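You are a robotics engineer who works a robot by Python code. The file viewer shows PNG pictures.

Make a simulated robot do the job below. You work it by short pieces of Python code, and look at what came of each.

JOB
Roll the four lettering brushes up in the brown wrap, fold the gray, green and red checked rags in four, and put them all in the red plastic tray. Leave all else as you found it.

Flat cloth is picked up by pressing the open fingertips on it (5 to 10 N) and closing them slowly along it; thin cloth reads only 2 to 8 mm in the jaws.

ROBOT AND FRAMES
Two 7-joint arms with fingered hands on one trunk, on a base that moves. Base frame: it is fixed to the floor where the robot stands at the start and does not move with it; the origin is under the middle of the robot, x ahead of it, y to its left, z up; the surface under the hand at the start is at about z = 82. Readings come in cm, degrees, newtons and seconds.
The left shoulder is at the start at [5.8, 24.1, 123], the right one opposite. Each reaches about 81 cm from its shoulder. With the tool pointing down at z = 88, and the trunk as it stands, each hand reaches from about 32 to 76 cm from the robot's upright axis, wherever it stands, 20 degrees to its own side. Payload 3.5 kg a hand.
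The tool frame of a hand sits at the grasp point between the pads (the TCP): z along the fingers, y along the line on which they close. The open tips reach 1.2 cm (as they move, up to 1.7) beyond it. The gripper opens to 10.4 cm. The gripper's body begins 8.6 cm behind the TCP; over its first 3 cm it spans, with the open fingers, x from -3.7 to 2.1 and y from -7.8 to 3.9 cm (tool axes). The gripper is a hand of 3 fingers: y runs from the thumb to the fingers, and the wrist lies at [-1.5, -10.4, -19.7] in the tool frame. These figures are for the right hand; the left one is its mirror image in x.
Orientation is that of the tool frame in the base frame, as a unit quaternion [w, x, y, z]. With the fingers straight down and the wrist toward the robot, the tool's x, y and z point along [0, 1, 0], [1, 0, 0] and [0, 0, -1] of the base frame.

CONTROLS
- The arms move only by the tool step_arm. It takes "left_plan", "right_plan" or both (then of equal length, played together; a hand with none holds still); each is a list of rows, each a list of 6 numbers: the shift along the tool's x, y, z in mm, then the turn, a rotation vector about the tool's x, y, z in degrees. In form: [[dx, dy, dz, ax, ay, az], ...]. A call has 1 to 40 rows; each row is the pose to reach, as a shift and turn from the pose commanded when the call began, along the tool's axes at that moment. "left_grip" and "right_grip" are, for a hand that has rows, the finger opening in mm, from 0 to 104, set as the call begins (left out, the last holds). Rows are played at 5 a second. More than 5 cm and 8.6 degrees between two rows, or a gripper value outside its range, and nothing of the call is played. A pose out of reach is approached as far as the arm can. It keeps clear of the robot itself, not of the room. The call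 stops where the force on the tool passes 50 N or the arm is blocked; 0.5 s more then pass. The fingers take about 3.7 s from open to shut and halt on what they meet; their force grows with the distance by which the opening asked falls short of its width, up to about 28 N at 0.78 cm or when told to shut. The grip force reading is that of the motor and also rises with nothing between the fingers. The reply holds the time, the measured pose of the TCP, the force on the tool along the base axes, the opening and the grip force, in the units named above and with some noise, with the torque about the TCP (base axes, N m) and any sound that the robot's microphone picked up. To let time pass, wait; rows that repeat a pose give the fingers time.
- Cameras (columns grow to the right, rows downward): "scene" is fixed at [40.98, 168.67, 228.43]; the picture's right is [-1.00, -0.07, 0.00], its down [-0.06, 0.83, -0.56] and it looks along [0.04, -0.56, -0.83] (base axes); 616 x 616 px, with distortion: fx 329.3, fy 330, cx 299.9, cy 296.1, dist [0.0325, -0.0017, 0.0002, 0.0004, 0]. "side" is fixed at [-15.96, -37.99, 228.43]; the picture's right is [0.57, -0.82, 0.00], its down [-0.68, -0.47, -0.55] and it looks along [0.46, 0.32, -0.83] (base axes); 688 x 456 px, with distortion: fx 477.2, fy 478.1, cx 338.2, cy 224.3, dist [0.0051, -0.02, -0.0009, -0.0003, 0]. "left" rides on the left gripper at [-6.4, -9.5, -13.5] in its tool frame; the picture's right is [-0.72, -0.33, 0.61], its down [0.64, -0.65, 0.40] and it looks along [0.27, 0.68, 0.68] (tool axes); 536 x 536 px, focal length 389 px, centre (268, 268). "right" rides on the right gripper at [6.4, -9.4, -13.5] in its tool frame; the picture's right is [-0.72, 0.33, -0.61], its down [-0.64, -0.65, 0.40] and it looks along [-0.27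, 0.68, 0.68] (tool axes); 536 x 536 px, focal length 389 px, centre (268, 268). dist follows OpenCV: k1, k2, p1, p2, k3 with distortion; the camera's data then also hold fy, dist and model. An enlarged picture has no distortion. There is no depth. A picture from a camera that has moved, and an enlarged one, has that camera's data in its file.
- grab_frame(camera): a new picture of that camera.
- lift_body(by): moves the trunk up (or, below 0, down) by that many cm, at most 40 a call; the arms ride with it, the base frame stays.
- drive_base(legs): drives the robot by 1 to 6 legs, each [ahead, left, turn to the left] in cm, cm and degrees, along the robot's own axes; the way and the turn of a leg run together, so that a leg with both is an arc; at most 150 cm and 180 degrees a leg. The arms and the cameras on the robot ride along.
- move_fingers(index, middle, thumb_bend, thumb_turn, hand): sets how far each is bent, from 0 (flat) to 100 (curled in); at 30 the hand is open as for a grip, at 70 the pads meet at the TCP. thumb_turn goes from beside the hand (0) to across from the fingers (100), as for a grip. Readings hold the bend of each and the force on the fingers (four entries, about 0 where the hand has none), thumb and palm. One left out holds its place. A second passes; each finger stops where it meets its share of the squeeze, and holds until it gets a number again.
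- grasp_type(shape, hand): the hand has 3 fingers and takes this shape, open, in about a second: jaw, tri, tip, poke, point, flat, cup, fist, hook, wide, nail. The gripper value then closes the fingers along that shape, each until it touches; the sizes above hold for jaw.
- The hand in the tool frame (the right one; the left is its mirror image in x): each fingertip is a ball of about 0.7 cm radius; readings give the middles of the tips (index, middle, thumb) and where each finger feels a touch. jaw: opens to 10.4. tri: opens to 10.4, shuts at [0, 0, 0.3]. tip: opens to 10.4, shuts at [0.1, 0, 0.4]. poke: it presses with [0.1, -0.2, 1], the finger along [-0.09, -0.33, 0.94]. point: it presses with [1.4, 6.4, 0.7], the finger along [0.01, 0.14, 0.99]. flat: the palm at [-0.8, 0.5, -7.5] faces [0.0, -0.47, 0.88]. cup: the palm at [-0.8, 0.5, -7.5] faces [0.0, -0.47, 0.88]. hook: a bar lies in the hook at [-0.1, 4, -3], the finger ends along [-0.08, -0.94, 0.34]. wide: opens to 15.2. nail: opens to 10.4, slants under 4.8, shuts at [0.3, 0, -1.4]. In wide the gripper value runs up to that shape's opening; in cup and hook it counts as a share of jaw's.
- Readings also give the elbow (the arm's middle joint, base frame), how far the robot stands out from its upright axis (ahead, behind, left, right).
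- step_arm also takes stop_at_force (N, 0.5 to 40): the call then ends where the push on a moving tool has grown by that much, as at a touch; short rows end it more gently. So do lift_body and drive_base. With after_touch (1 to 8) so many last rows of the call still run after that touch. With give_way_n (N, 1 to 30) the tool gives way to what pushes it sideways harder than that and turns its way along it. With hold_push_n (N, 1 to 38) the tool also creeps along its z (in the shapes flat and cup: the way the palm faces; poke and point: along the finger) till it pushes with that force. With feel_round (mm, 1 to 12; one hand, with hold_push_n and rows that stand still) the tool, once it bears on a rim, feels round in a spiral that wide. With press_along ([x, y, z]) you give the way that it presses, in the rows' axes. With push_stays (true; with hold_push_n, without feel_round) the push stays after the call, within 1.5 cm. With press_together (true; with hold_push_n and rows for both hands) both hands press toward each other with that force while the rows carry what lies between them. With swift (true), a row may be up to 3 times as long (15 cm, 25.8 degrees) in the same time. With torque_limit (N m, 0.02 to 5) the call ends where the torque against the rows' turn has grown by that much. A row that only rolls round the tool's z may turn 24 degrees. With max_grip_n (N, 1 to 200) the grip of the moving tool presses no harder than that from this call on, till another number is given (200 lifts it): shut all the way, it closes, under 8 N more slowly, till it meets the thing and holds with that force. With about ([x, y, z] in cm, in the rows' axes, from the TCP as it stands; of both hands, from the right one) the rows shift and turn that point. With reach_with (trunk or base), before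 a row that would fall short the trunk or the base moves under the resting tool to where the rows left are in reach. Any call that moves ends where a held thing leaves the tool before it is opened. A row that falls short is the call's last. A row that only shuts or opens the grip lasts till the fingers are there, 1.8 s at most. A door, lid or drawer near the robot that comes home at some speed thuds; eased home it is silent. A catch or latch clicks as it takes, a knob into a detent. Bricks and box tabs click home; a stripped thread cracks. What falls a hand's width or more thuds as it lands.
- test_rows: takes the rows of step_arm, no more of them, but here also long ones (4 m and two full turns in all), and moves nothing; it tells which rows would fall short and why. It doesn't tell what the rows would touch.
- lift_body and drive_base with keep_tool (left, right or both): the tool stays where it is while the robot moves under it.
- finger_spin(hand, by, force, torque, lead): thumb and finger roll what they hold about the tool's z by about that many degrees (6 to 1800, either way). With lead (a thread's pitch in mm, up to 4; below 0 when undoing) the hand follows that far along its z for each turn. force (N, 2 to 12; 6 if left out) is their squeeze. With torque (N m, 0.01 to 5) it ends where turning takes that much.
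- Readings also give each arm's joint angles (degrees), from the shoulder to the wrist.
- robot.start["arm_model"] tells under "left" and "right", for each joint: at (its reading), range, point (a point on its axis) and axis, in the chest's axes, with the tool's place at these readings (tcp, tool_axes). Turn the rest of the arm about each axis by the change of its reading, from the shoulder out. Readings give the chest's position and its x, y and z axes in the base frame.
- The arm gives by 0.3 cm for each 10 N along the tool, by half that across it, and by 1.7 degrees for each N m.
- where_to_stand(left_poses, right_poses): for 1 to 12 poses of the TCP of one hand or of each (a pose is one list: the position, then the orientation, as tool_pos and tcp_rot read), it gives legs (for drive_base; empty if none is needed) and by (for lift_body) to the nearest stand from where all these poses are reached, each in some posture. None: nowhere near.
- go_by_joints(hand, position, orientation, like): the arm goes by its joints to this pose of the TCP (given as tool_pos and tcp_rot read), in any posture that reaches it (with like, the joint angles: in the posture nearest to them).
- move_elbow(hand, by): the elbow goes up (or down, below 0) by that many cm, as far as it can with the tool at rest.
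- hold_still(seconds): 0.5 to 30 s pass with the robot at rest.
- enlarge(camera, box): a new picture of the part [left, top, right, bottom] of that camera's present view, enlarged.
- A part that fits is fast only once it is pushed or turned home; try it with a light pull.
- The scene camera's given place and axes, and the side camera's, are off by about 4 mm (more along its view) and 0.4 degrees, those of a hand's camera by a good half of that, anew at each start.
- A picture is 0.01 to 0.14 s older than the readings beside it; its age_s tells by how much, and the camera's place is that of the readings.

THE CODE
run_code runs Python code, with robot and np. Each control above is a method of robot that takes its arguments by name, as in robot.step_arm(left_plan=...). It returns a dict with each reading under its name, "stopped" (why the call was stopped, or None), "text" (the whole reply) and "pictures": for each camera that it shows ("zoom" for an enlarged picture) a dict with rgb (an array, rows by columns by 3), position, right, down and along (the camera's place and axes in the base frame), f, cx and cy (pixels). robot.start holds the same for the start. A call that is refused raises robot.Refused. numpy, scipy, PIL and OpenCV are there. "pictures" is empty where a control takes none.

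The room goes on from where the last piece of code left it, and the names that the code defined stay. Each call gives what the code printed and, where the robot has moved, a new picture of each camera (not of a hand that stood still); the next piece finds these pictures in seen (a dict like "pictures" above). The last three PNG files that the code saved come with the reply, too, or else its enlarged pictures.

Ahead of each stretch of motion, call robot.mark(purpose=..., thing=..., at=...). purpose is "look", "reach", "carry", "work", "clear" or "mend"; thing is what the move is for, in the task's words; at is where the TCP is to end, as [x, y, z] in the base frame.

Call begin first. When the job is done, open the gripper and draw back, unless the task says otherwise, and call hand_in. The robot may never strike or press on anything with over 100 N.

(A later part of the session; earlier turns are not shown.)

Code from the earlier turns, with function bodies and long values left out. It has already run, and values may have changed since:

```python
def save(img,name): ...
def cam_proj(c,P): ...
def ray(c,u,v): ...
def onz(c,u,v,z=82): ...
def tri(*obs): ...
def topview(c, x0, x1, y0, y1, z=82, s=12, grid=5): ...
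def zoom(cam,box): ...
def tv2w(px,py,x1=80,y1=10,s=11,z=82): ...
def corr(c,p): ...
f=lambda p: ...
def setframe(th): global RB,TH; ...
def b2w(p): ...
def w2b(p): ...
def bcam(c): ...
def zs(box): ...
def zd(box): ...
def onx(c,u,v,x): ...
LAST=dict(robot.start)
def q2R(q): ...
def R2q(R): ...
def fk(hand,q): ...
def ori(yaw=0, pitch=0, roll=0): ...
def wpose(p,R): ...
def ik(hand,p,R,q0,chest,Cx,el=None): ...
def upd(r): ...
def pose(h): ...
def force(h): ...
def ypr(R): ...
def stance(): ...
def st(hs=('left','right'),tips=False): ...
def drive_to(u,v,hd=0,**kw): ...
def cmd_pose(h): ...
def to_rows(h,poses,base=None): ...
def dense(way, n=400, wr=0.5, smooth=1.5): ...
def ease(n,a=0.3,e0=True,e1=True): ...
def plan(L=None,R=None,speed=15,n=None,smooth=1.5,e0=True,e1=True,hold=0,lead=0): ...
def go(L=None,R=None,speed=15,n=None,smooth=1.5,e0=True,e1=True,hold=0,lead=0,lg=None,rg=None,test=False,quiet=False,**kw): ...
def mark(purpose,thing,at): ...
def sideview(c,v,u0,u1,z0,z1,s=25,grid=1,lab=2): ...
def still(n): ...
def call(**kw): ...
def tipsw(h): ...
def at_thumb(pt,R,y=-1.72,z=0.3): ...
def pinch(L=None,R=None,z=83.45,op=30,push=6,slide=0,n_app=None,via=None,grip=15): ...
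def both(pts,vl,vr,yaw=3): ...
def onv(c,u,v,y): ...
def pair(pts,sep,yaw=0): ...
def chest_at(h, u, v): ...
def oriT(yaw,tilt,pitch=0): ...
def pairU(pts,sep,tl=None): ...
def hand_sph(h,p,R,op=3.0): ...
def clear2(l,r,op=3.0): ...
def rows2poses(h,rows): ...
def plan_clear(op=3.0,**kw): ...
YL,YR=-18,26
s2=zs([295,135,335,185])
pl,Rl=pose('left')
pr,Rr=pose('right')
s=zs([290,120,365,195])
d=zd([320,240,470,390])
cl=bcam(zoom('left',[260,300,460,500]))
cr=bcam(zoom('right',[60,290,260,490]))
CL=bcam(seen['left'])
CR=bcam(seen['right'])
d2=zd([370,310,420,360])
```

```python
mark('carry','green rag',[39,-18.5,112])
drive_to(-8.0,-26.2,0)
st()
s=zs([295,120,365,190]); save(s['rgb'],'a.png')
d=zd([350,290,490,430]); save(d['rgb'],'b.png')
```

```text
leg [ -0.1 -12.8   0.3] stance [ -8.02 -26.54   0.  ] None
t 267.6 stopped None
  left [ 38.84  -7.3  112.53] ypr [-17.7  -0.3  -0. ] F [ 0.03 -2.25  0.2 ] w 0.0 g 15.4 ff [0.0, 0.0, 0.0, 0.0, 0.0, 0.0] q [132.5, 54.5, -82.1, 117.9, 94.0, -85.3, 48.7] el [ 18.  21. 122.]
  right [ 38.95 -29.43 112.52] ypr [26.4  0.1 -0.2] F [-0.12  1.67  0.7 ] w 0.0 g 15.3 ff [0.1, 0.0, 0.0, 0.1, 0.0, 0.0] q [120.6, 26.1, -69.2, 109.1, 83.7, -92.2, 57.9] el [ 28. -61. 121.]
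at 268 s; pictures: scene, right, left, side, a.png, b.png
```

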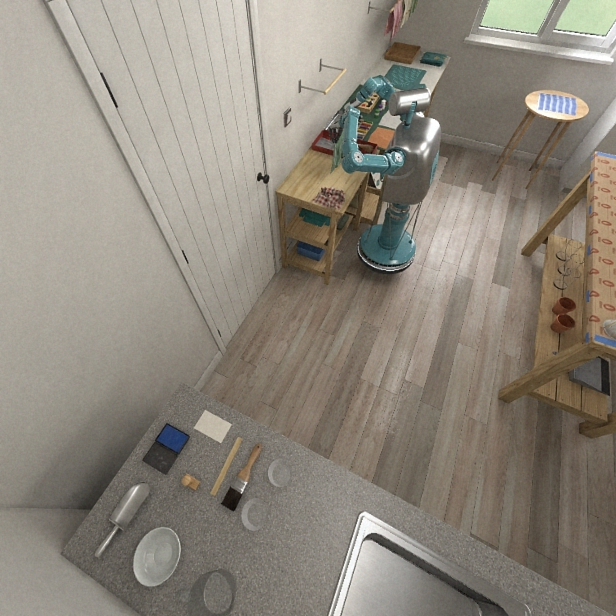

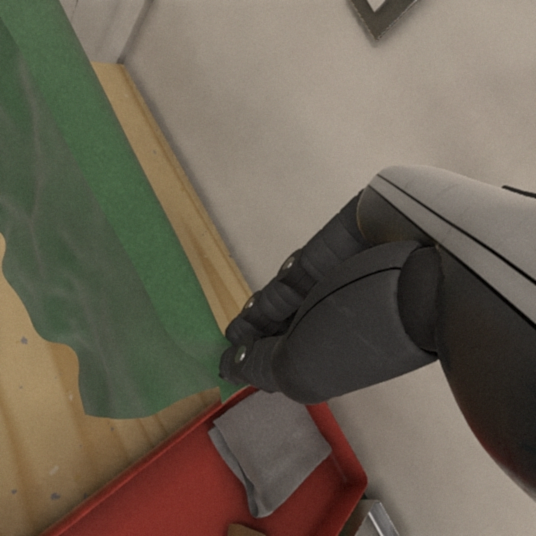

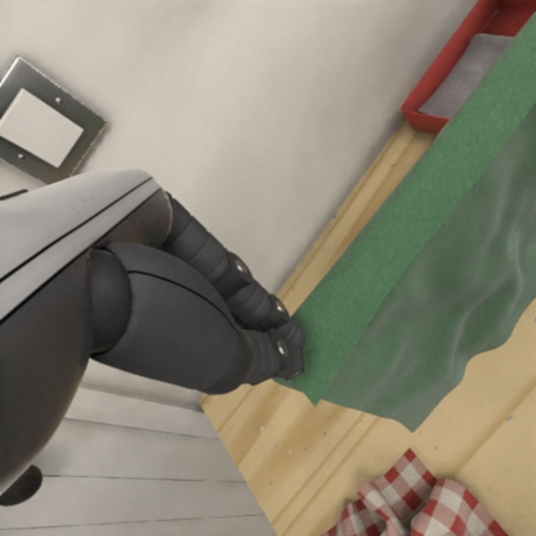

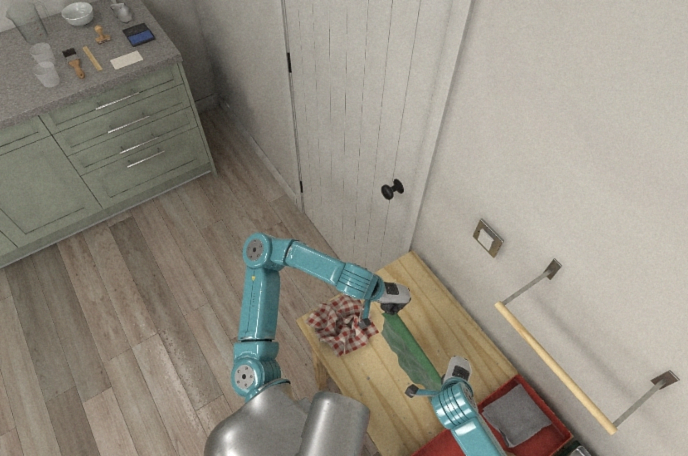

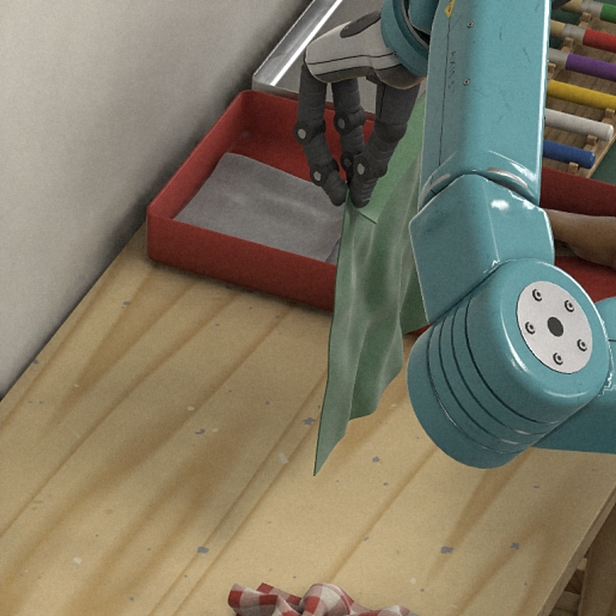

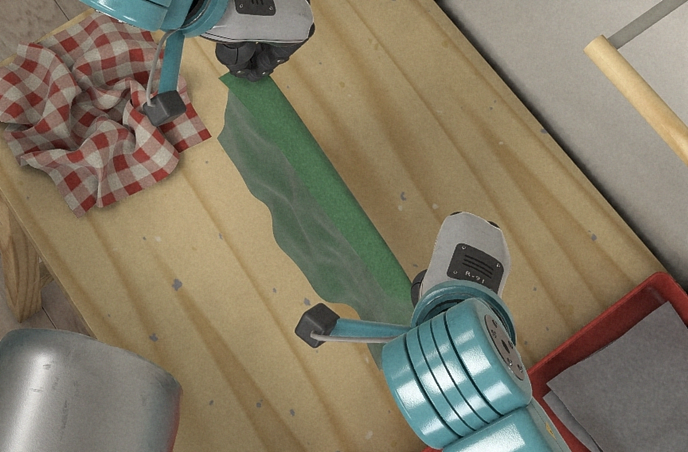

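```python
mark('work','green rag',[55.5,-18.4,89.5])
vl,vr=-7.45,-29.35
P=[(37.6,107.0),(39.5,103.0),(43.5,100.2),(55.8,88.6)]
L=[([u,vl,z],ori(YL)) for u,z in P]; R=[([u,vr,z+1.8],ori(YR)) for u,z in P]
go(L=L,R=R,speed=10,test=True)
go(L=L,R=R,speed=10)
s=zs([295,130,365,200]); save(s['rgb'],'a.png')
d=zd([350,300,490,440]); save(d['rgb'],'b.png')
save(np.hstack([topview(s,32,62,-36,0,z=82.15,s=17,grid=2),topview(d,32,62,-36,0,z=82.15,s=17,grid=2)]),'c.png')
```

```text
22 rows: every row is in reach
left fingertips at the last pose, as now bent (base frame): [[48.8, -27.7, 88.3], [50.1, -26.8, 88.2], [48.8, -26.8, 88.2]]
right fingertips at the last pose, as now bent (base frame): [[41.3, -47.3, 90.0], [41.3, -48.8, 90.0], [40.2, -47.9, 90.0]]
t 272.9 stopped None
  left [55.79 -7.57 88.62] ypr [-18.2  -0.3   0.1] F [-0.01 -1.08  0.5 ] w 0.0 g 15.0 ff [0.0, 0.0, 0.1, 0.0, 0.0, 0.1] q [102.5, 42.0, -96.2, 90.4, 68.3, -53.3, 38.4] el [ 26.  16. 111.]
  right [ 55.8  -29.35  90.38] ypr [26.   0.2 -0.2] F [0.23 1.06 0.2 ] w 0.0 g 14.9 ff [0.0, 0.1, 0.0, 0.1, 0.0, 0.0] q [96.2, 20.3, -83.5, 81.2, 61.1, -63.6, 39.4] el [ 31. -58. 109.]
at 273 s; pictures: scene, right, left, side, a.png, b.png, c.png
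```

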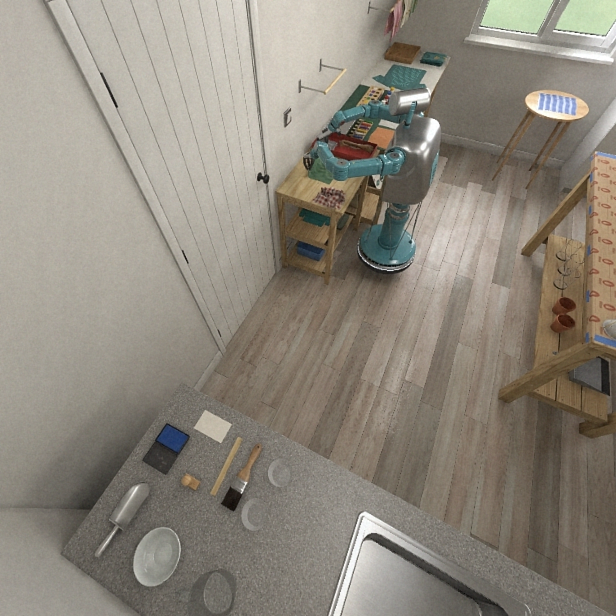

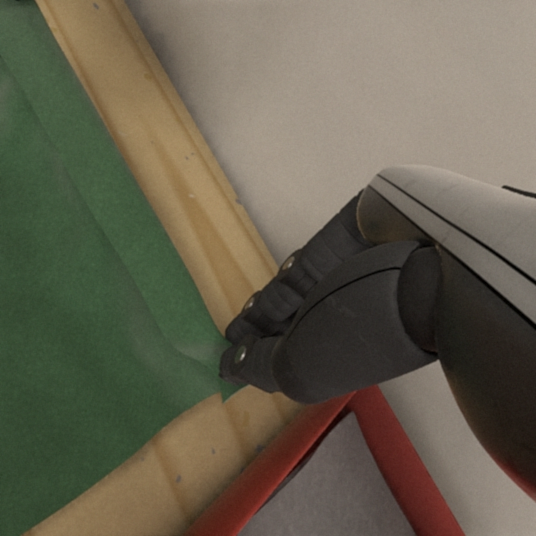

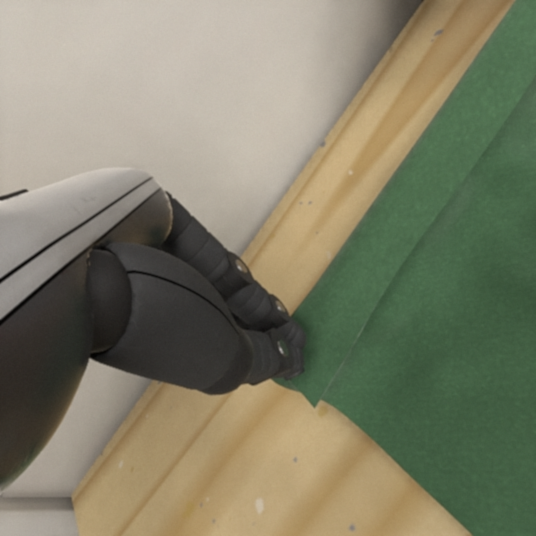

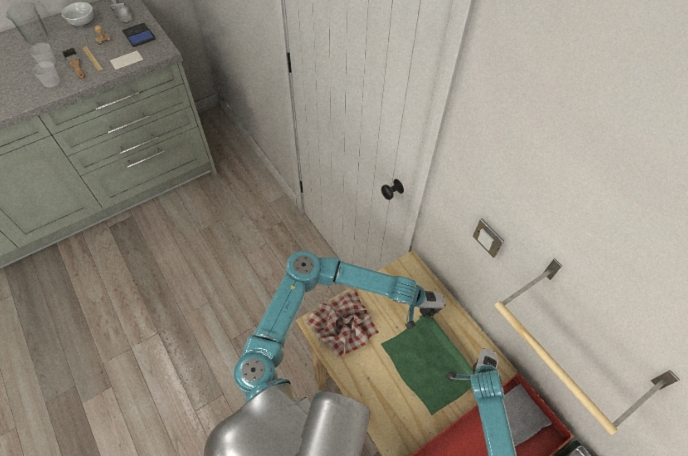

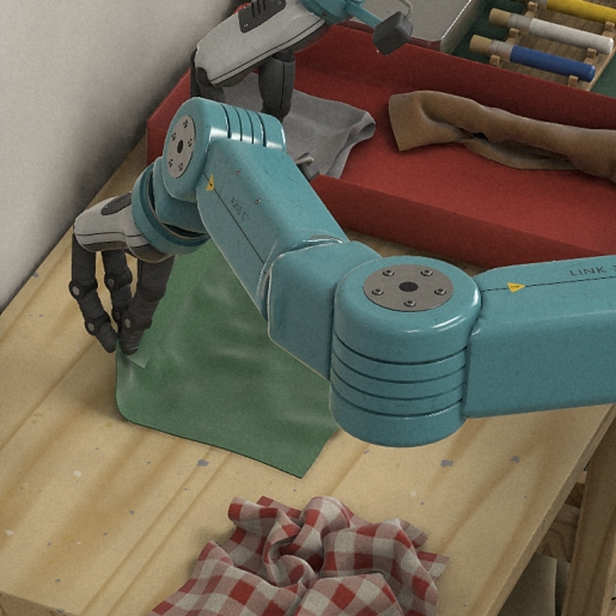

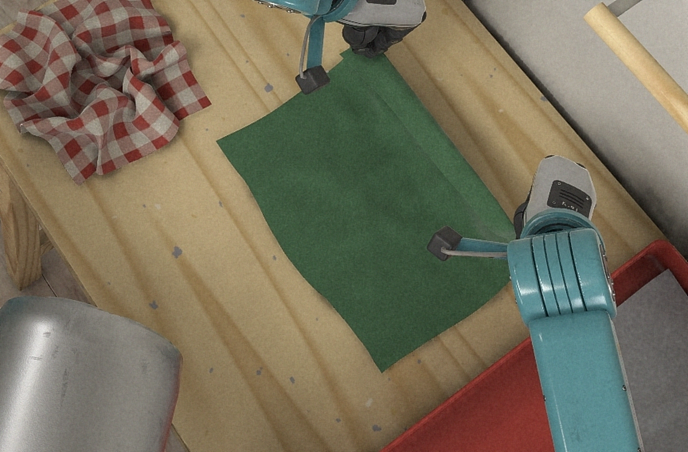

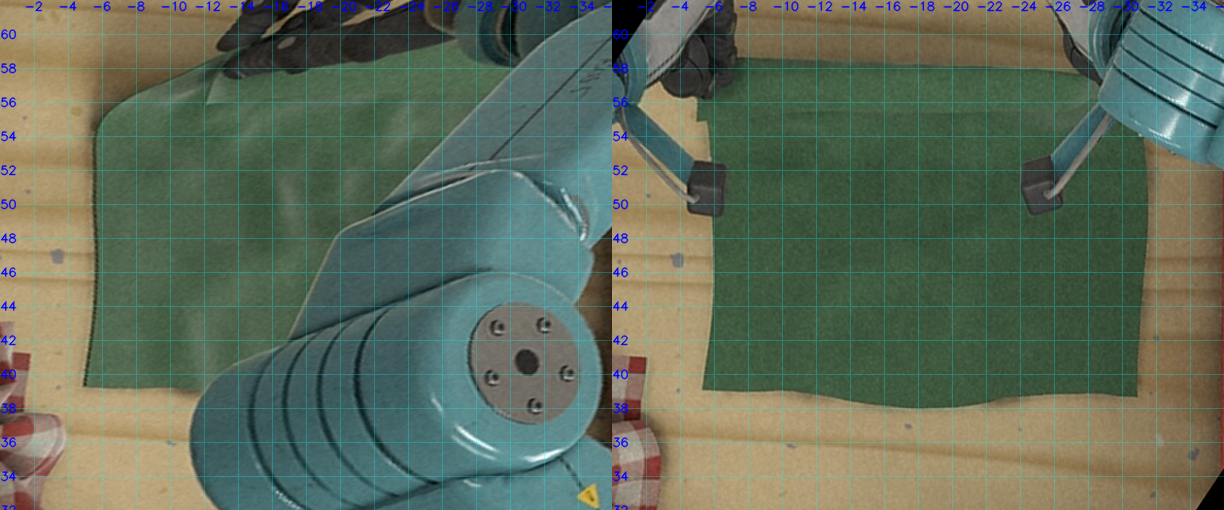

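```python
mark('work','green rag',[42.7,-18,84])
L=[([52,-7.3,88.9],ori(YL)),([46,-7.1,87.4],ori(YL)),([43.3,-7.0,84.6],ori(YL))]
R=[([51.5,-29.2,90.3],ori(YR)),([45,-29.0,88.0],ori(YR)),([41.9,-28.9,84.6],ori(YR))]
go(L=L,R=R,speed=9)
s=zs([300,150,350,200]); save(s['rgb'],'a.png')
d=zd([365,310,475,420])
cl=bcam(zoom('left',[200,236,500,536]));cr=bcam(zoom('right',[36,236,336,536]))
save(np.hstack([cl['rgb'],cr['rgb']]),'b.png')
save(np.hstack([topview(s,32,62,-36,0,z=82.15,s=17,grid=2),topview(d,32,62,-36,0,z=82.15,s=17,grid=2)]),'c.png')
```

```text
t 275.7 stopped None
  left [43.34 -7.03 84.54] ypr [-17.7   0.4  -0.3] F [-0.03 -1.84  0.6 ] w 0.0 g 15.1 ff [0.0, 0.0, 0.0, 0.1, 0.0, 0.0] q [97.5, 57.2, -99.3, 122.5, 48.5, -57.7, 60.5] el [ 20.  22. 109.]
  right [ 41.86 -28.91  84.71] ypr [26.  -0.2  0.4] F [0.78 0.74 0.5 ] w 0.0 g 15.4 ff [0.0, 0.0, 0.0, 0.0, 0.1, 0.1] q [89.6, 29.2, -89.8, 115.6, 44.5, -72.2, 66.4] el [ 29. -62. 105.]
at 276 s; pictures: scene, right, left, side, a.png, b.png, c.png
```

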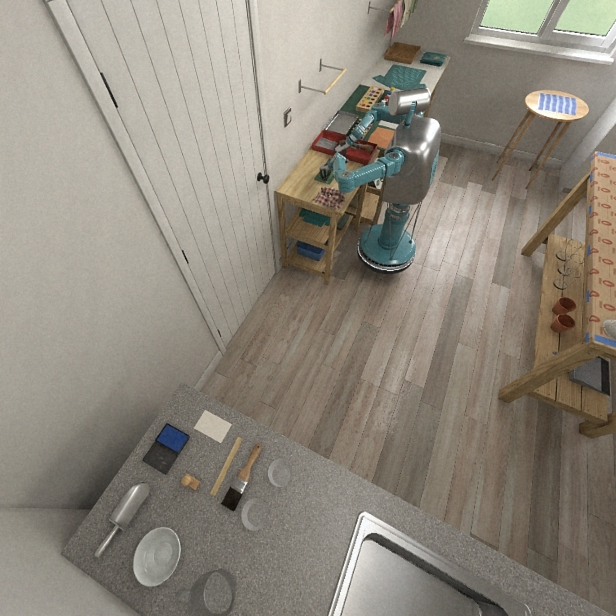

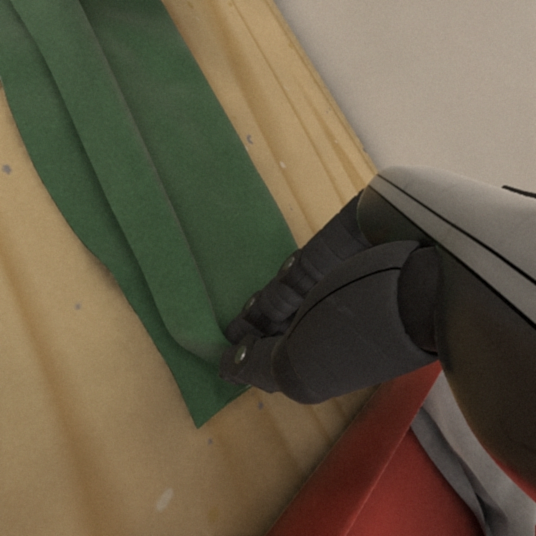

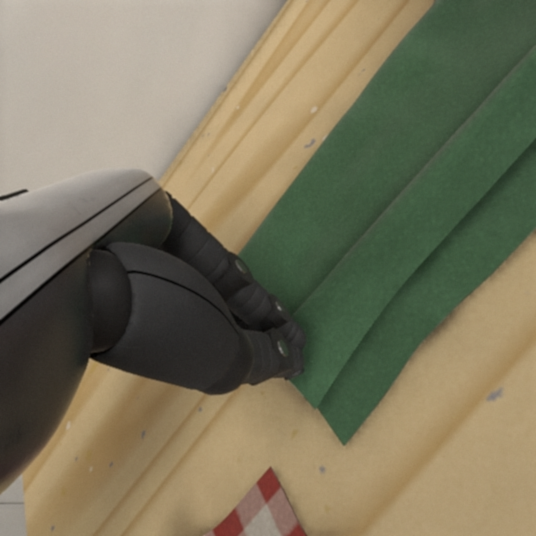

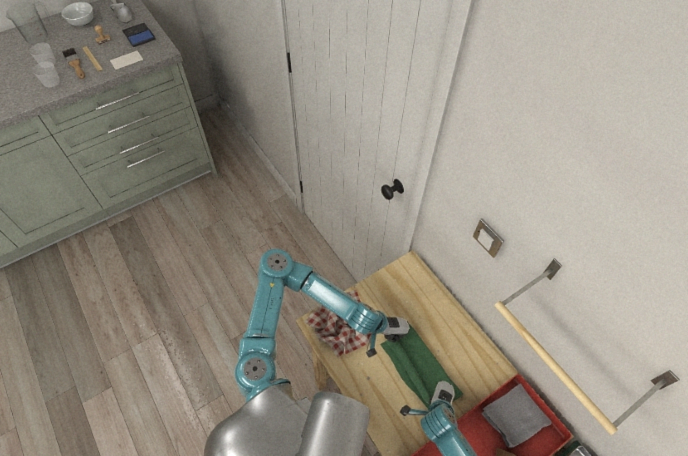

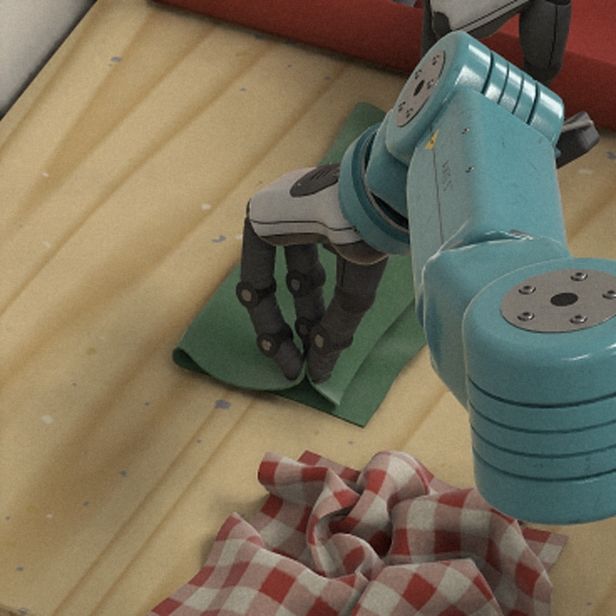

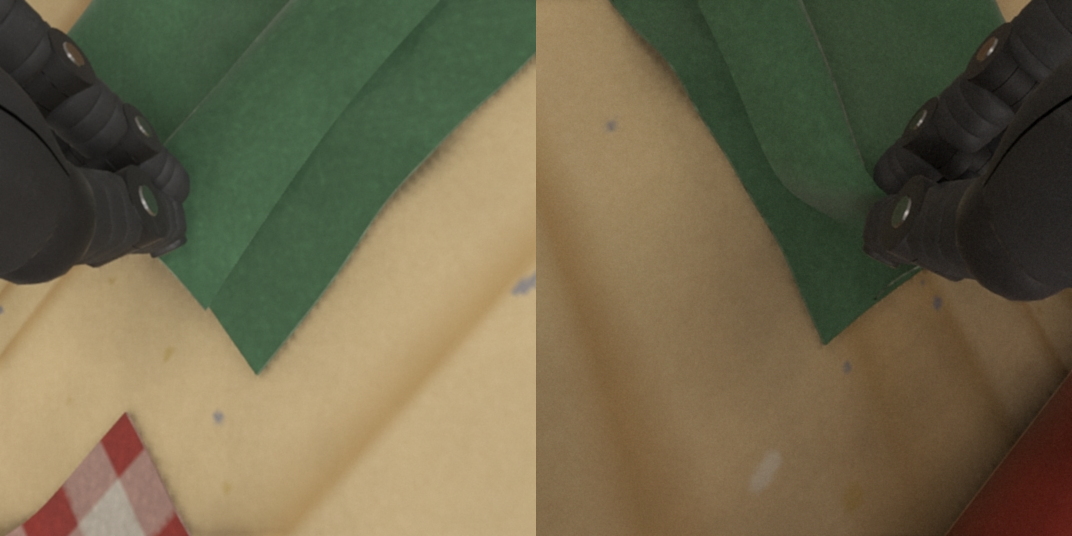

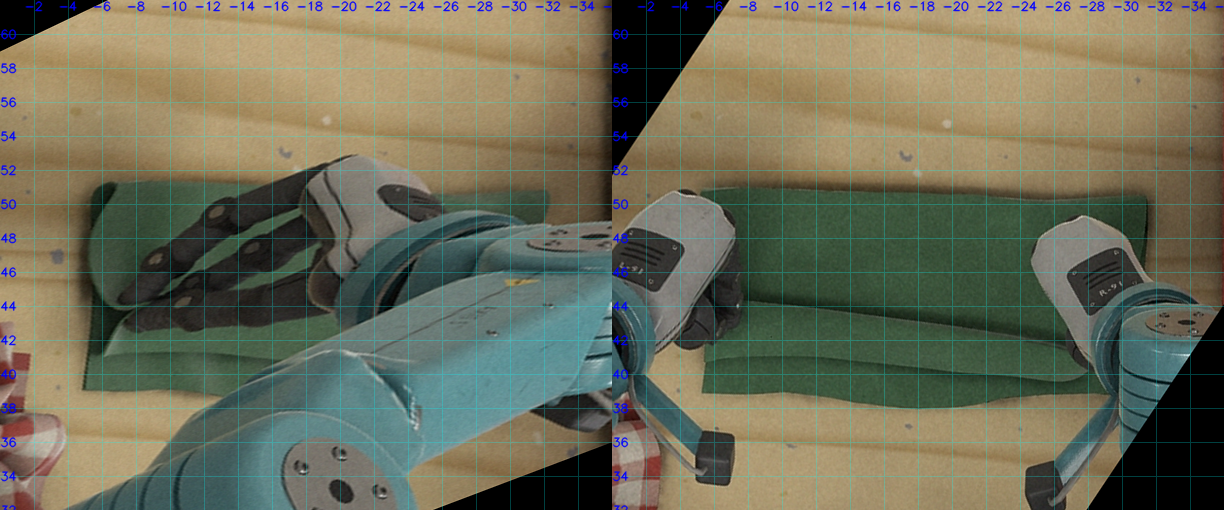

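```python
CL=bcam(seen['left']);CR=bcam(seen['right'])
print('BL',onz(cl,258,374,82.15),'TL',onz(cl,209,308,82.9),tri((cl,209,308),(s,333,413)))
print('BR',onz(cr,826-536,345,82.15),'TR',onz(cr,876-536,300,83.0))
cr2=bcam(zoom('right',[170,320,280,440])); save(np.clip(cr2['rgb']*1.6,0,255).astype(np.uint8),'a.png')
save(np.hstack([topview(CL,34,58,-34,-2,z=82.3,s=19,grid=2),topview(CR,34,58,-34,-2,z=82.3,s=19,grid=2)]),'b.png')
s2=zs([312,172,334,190]); save(s2['rgb'],'c.png')
```

```text
BL [39.46 -5.33 82.15] TL [41.06 -5.73 82.9 ] (array([41.28, -5.51, 82.08]), [0.21, 0.21])
BR [ 38.99 -30.78  82.15] TR [ 40.27 -30.53  83.  ]
at 276 s; pictures: a.png, b.png, c.png
```

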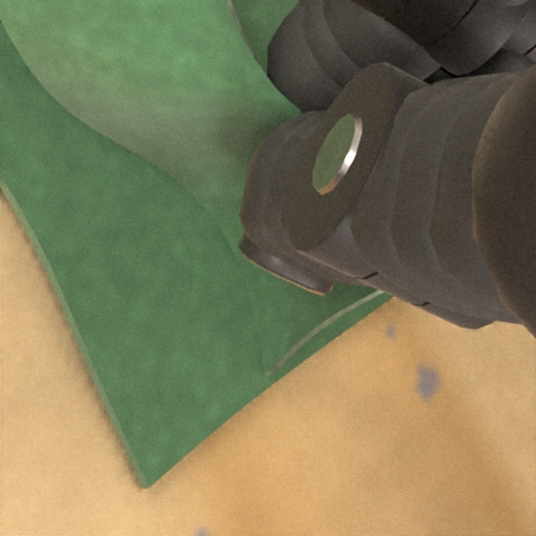

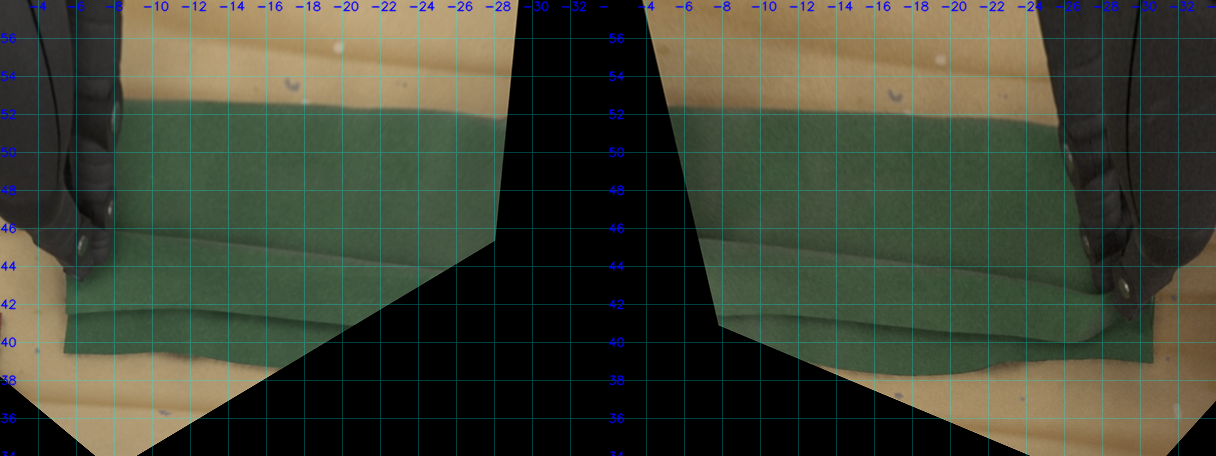

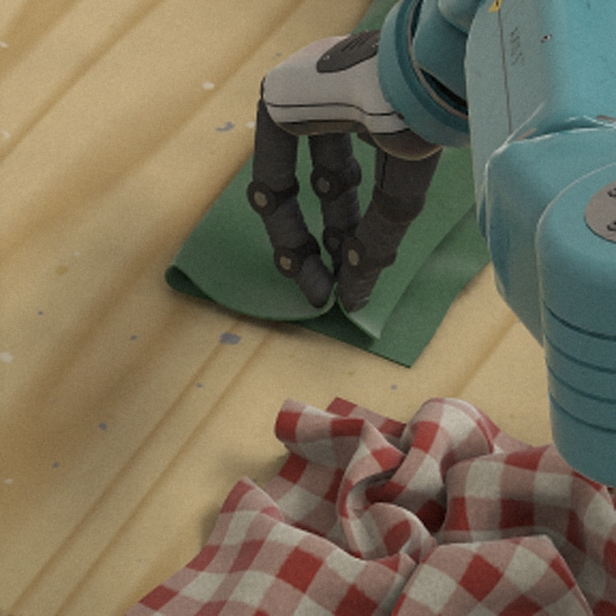

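```python
pl,Rl=pose('left');pr,Rr=pose('right')
go(L=[([43.0,-6.95,83.95],ori(YL))],R=[([41.5,-28.9,83.95],ori(YR))],n=3,quiet=True)
mark('clear','green rag',[43,-18,89])
call(left_plan=still(7),right_plan=still(7),left_grip=30,right_grip=30)
go(L=[([43.0,-6.95,88.5],ori(YL))],R=[([41.8,-28.9,88.5],ori(YR))],speed=9)
s=zs([305,160,345,198]); save(s['rgb'],'a.png')
d=zd([365,310,475,420])
CL=bcam(zoom('left',[0,0,536,536]));CR=bcam(zoom('right',[0,0,536,536]))
save(np.hstack([topview(CL,34,58,-34,-2,z=82.3,s=19,grid=2),topview(CR,34,58,-34,-2,z=82.3,s=19,grid=2)]),'b.png')
save(np.hstack([topview(s,32,62,-36,0,z=82.15,s=17,grid=2),topview(d,32,62,-36,0,z=82.15,s=17,grid=2)]),'c.png')
```

```text
t 279.9 stopped None
  left [43.02 -6.83 83.91] ypr [-18.2  -0.    0. ] F [-0.45 -0.5   0.1 ] w 3.1 g 0.1 ff [0.0, 0.0, 0.0, 0.0, 0.0, 0.0] q [96.8, 57.5, -99.7, 122.7, 47.8, -57.4, 60.1] el [ 20.  22. 109.]
    tips [[-0.59, 2.14, 0.46], [1.1, 2.26, 0.35], [0.02, -2.31, 0.32]] bend [59.0, 58.0, 58.0, 100.0]
  right [ 41.49 -28.95  83.93] ypr [26.1  0.1 -0.1] F [-0.28 -0.11  0.3 ] w 3.2 g 0.1 ff [0.0, 0.0, 0.1, 0.0, 0.0, 0.0] q [88.6, 29.3, -90.5, 116.3, 42.6, -72.3, 66.9] el [ 29. -63. 105.]
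    tips [[0.58, 2.29, 0.41], [-1.14, 2.24, 0.36], [0.0, -2.28, 0.28]] bend [58.0, 58.0, 57.0, 100.0]
t 281.2 stopped None
  left [42.99 -6.98 88.53] ypr [-18.2  -0.    0. ] F [ 0.15 -0.37 -0.1 ] w 3.14 g 0.1 ff [0.1, 0.0, 0.0, 0.0, 0.0, 0.1] q [103.7, 58.1, -98.6, 124.4, 55.7, -60.8, 57.9] el [ 20.  22. 111.]
  right [ 41.81 -28.87  88.5 ] ypr [26.2  0.1 -0.1] F [ 0.58 -0.1  -0.1 ] w 3.2 g 0.1 ff [0.1, 0.0, 0.0, 0.0, 0.0, 0.0] q [93.7, 29.2, -87.3, 117.1, 49.6, -75.1, 65.5] el [ 29. -62. 108.]
at 281 s; pictures: scene, right, left, side, a.png, b.png, c.png
```

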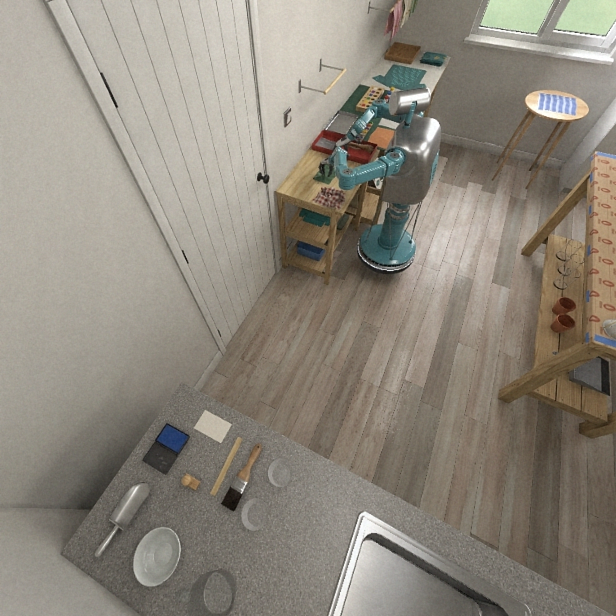

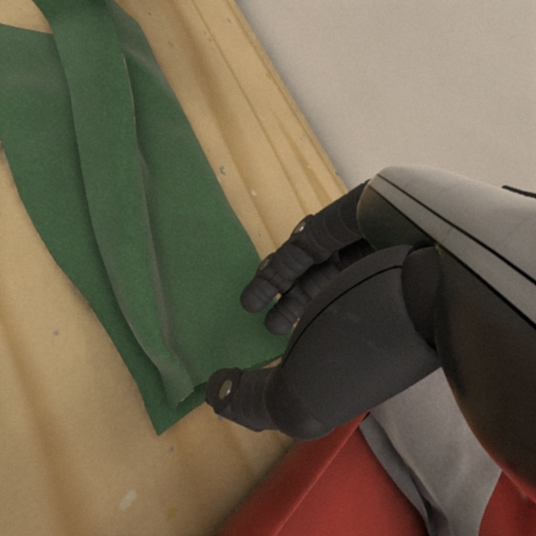

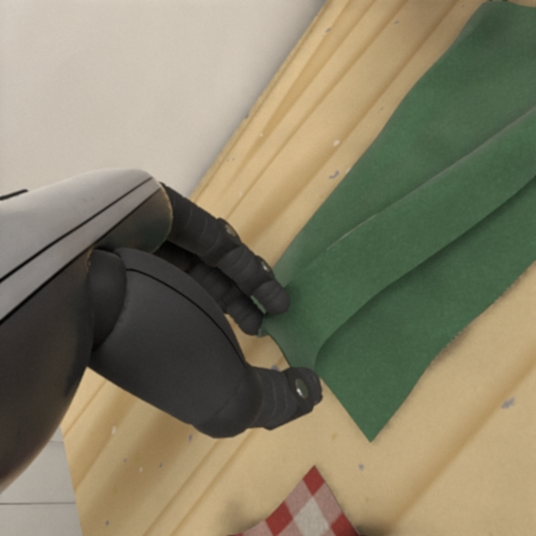

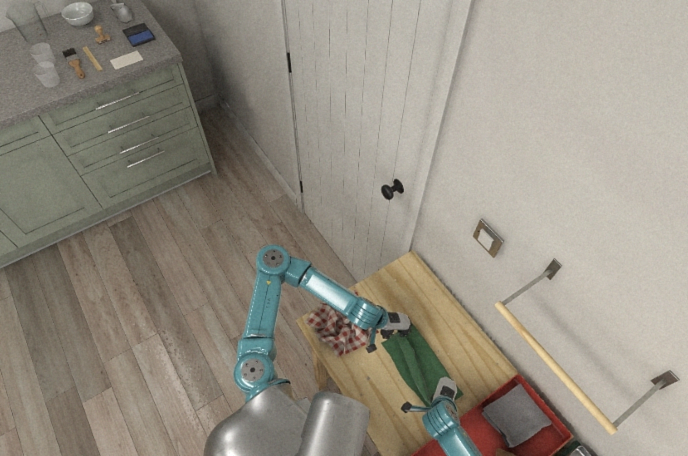

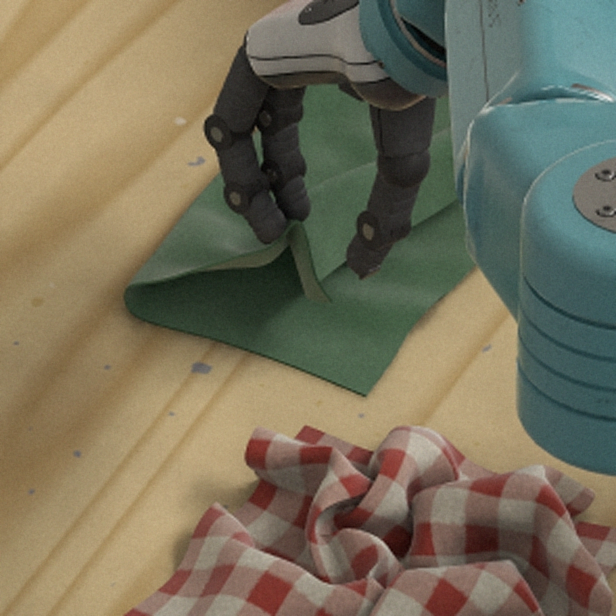

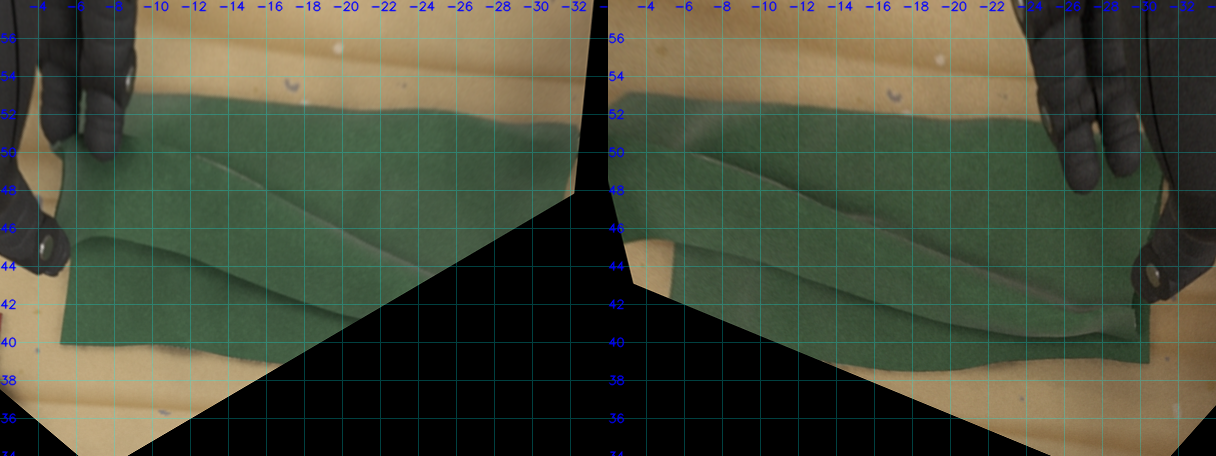

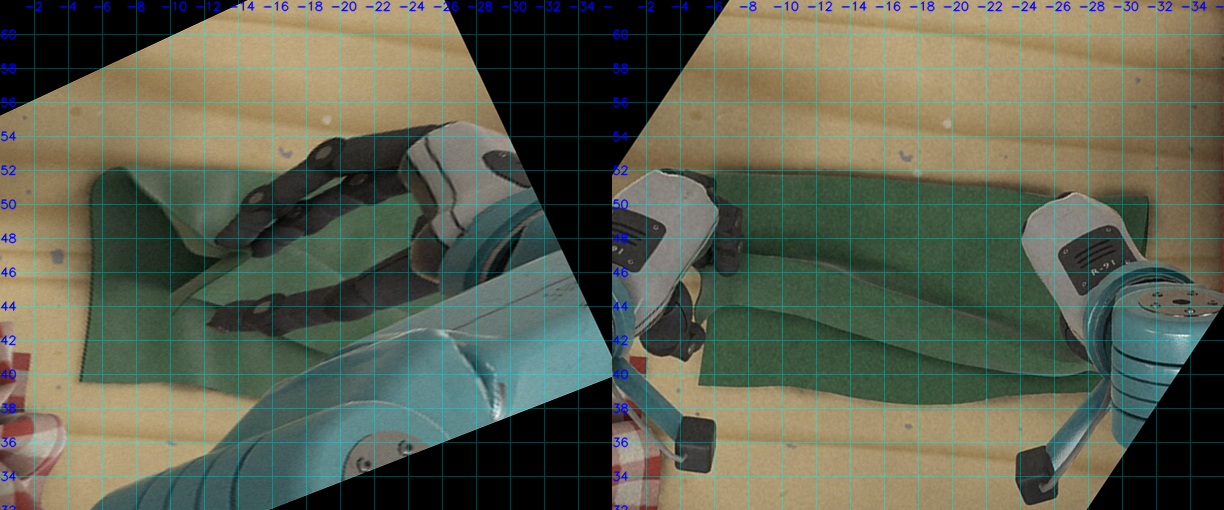

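```python
a=bcam(zoom('left',[215,255,335,375])); save(np.clip(a['rgb']*1.7,0,255).astype(np.uint8),'a.png')
s2=zs([317,169,331,183]); save(np.clip(s2['rgb']*1.5,0,255).astype(np.uint8),'b.png')
b=bcam(zoom('right',[0,0,160,160])); save(np.clip(b['rgb']*1.5,0,255).astype(np.uint8),'c.png')
st(tips=True); print(LAST.get('left_touch')); print(tipsw('left'))
```

```text
t 281.2 stopped None
  left [42.99 -6.98 88.53] ypr [-18.2  -0.    0. ] F [ 0.15 -0.37 -0.1 ] w 3.14 g 0.1 ff [0.1, 0.0, 0.0, 0.0, 0.0, 0.1] q [103.7, 58.1, -98.6, 124.4, 55.7, -60.8, 57.9] el [ 20.  22. 111.]
    tips [[-0.59, 2.14, 0.46], [1.1, 2.26, 0.35], [0.02, -2.31, 0.32]] bend [58.0, 59.0, 58.0, 100.0]
  right [ 41.81 -28.87  88.5 ] ypr [26.2  0.1 -0.1] F [ 0.58 -0.1  -0.1 ] w 3.2 g 0.1 ff [0.1, 0.0, 0.0, 0.0, 0.0, 0.0] q [93.7, 29.2, -87.3, 117.1, 49.6, -75.1, 65.5] el [ 29. -62. 108.]
    tips [[0.58, 2.29, 0.41], [-1.14, 2.24, 0.36], [0.0, -2.28, 0.28]] bend [58.0, 58.0, 57.0, 100.0]
[None, None, [-0.13, -2.07, 1.28]]
[[44.84 -8.21 88.07]
 [45.48 -6.64 88.18]
 [40.8  -6.24 88.21]]
at 281 s; pictures: a.png, b.png, c.png
```

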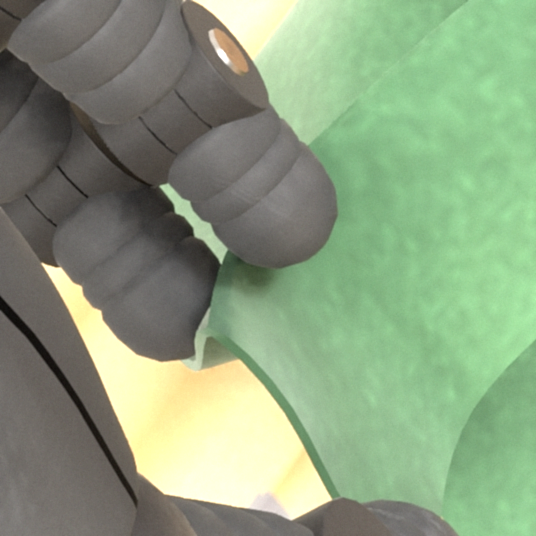

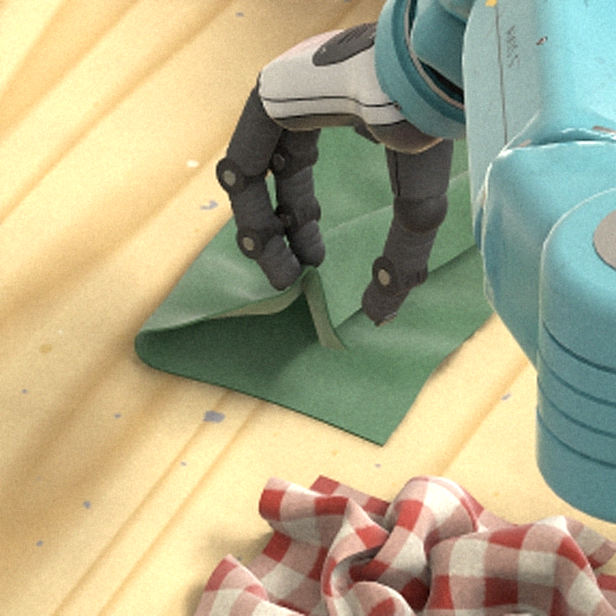

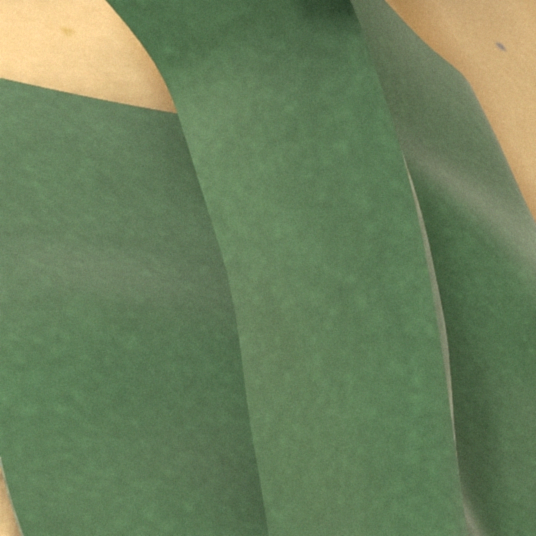

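```python
mark('mend','green rag',[41.6,-6.8,84.4])
L=[([40.5,-6.8,86.9],ori(YL,-13)),([41.6,-6.8,84.45],ori(YL,-15))]
go(L=L,speed=7,smooth=0.5,test=True)
go(L=L,speed=7,smooth=0.5)
s2=zs([315,170,337,192]); save(np.clip(s2['rgb']*1.3,0,255).astype(np.uint8),'a.png')
r=upd(robot.move_fingers(index=65,middle=50,hand='left')); st(['left'],True)
s2=zs([315,170,337,192]); save(np.clip(s2['rgb']*1.3,0,255).astype(np.uint8),'b.png')
a=bcam(zoom('left',[200,230,420,450])); save(np.clip(a['rgb']*1.5,0,255).astype(np.uint8),'c.png')
```

```text
9 rows: every row is in reach
left fingertips at the last pose, as now bent (base frame): [[37.4, -23.3, 83.5], [38.4, -22.0, 83.5], [34.4, -20.1, 84.8]]
t 283.3 stopped None
  left [41.57 -6.81 84.46] ypr [-17.6 -14.9   0.2] F [ 0.09 -1.04 -0.2 ] w 3.1 g 0.0 ff [0.1, 0.0, 0.0, 0.0, 0.0, 0.1] q [101.9, 51.2, -100.1, 114.9, 68.2, -66.3, 51.2] el [ 23.  20. 111.]
t 284.2 stopped None
  left [41.57 -6.8  84.49] ypr [-17.6 -14.8   0.2] F [ 0.03 -0.63 -0.1 ] w 2.18 g 0.1 ff [0.0, 0.0, 0.1, 0.0, 0.0, 0.0] q [101.9, 51.2, -100.0, 115.0, 68.1, -66.3, 51.3] el [ 23.  20. 111.]
    tips [[-0.63, 1.33, 0.37], [1.14, 3.36, 0.34], [0.02, -2.31, 0.32]] bend [65.0, 50.0, 57.0, 100.0]
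at 284 s; pictures: scene, left, side, a.png, b.png, c.png
```

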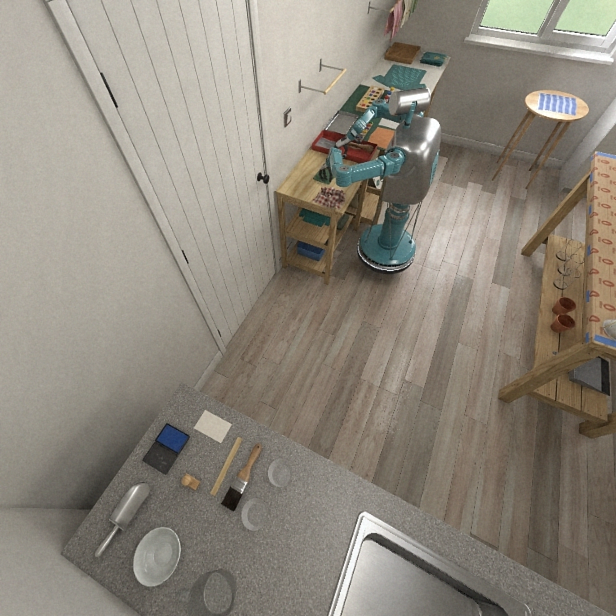

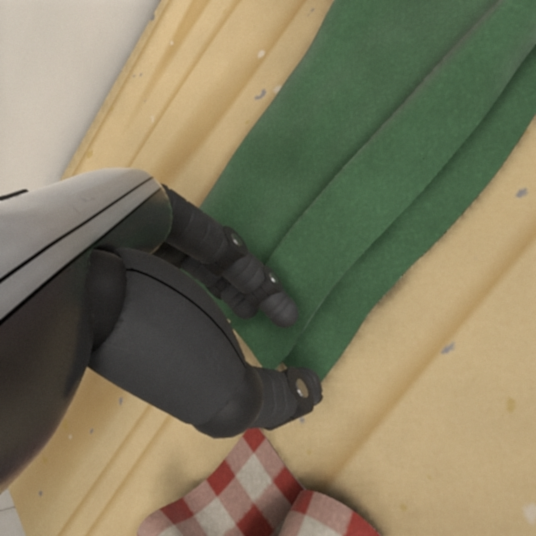

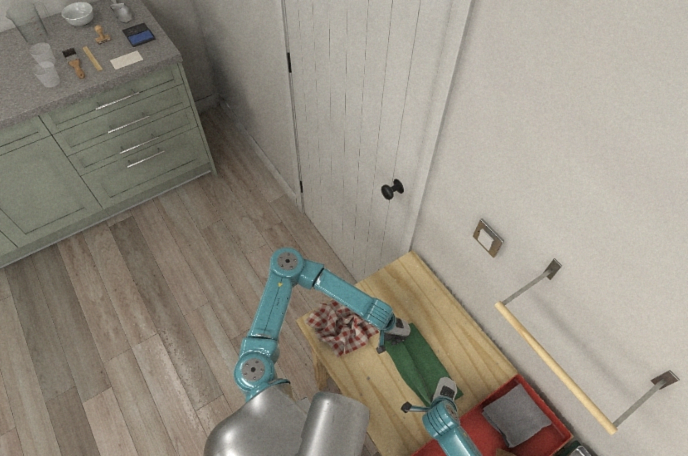

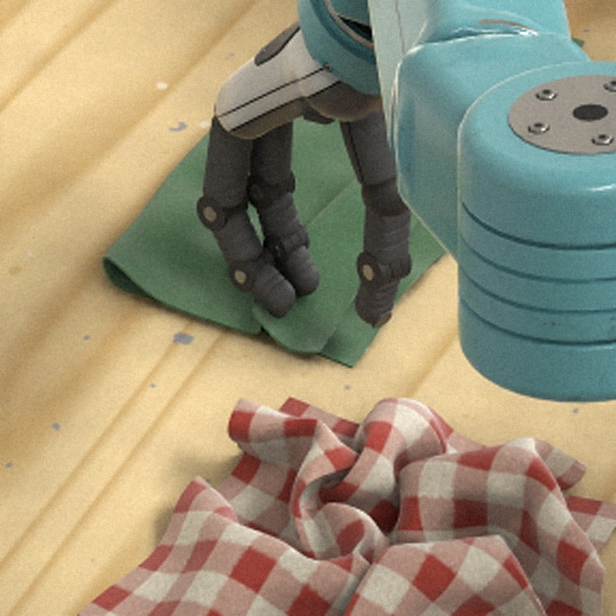

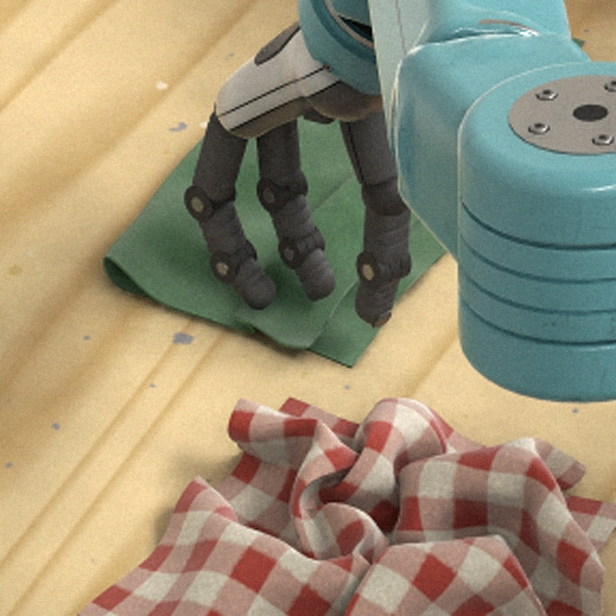

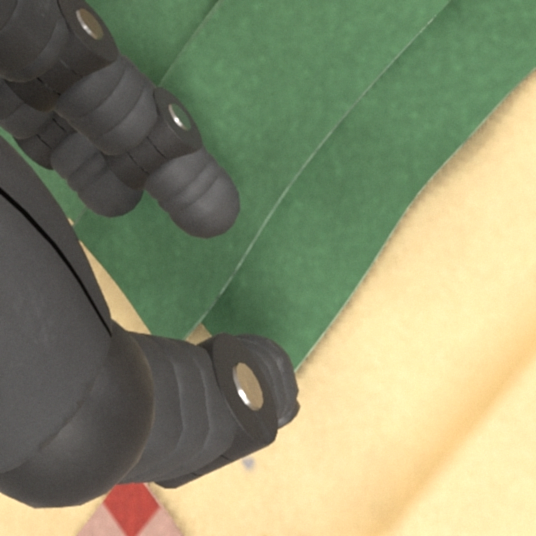

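```python
s2=zs([320,178,332,188]); save(np.clip(s2['rgb']*1.3,0,255).astype(np.uint8),'a.png')
d=zd([375,320,470,410]); 
CL=bcam(zoom('left',[0,0,536,536]));CR=bcam(zoom('right',[0,0,536,536]))
save(np.clip(np.hstack([topview(CL,34,58,-34,-2,z=82.4,s=19,grid=2),topview(CR,34,58,-34,-2,z=82.4,s=19,grid=2)])*1.4,0,255).astype(np.uint8),'b.png')
a=bcam(zoom('right',[0,0,220,220]));b=bcam(zoom('right',[90,260,290,460]))
save(np.clip(np.hstack([a['rgb'],b['rgb']])*1.6,0,255).astype(np.uint8),'c.png')
```

```text
at 284 s; pictures: a.png, b.png, c.png
```

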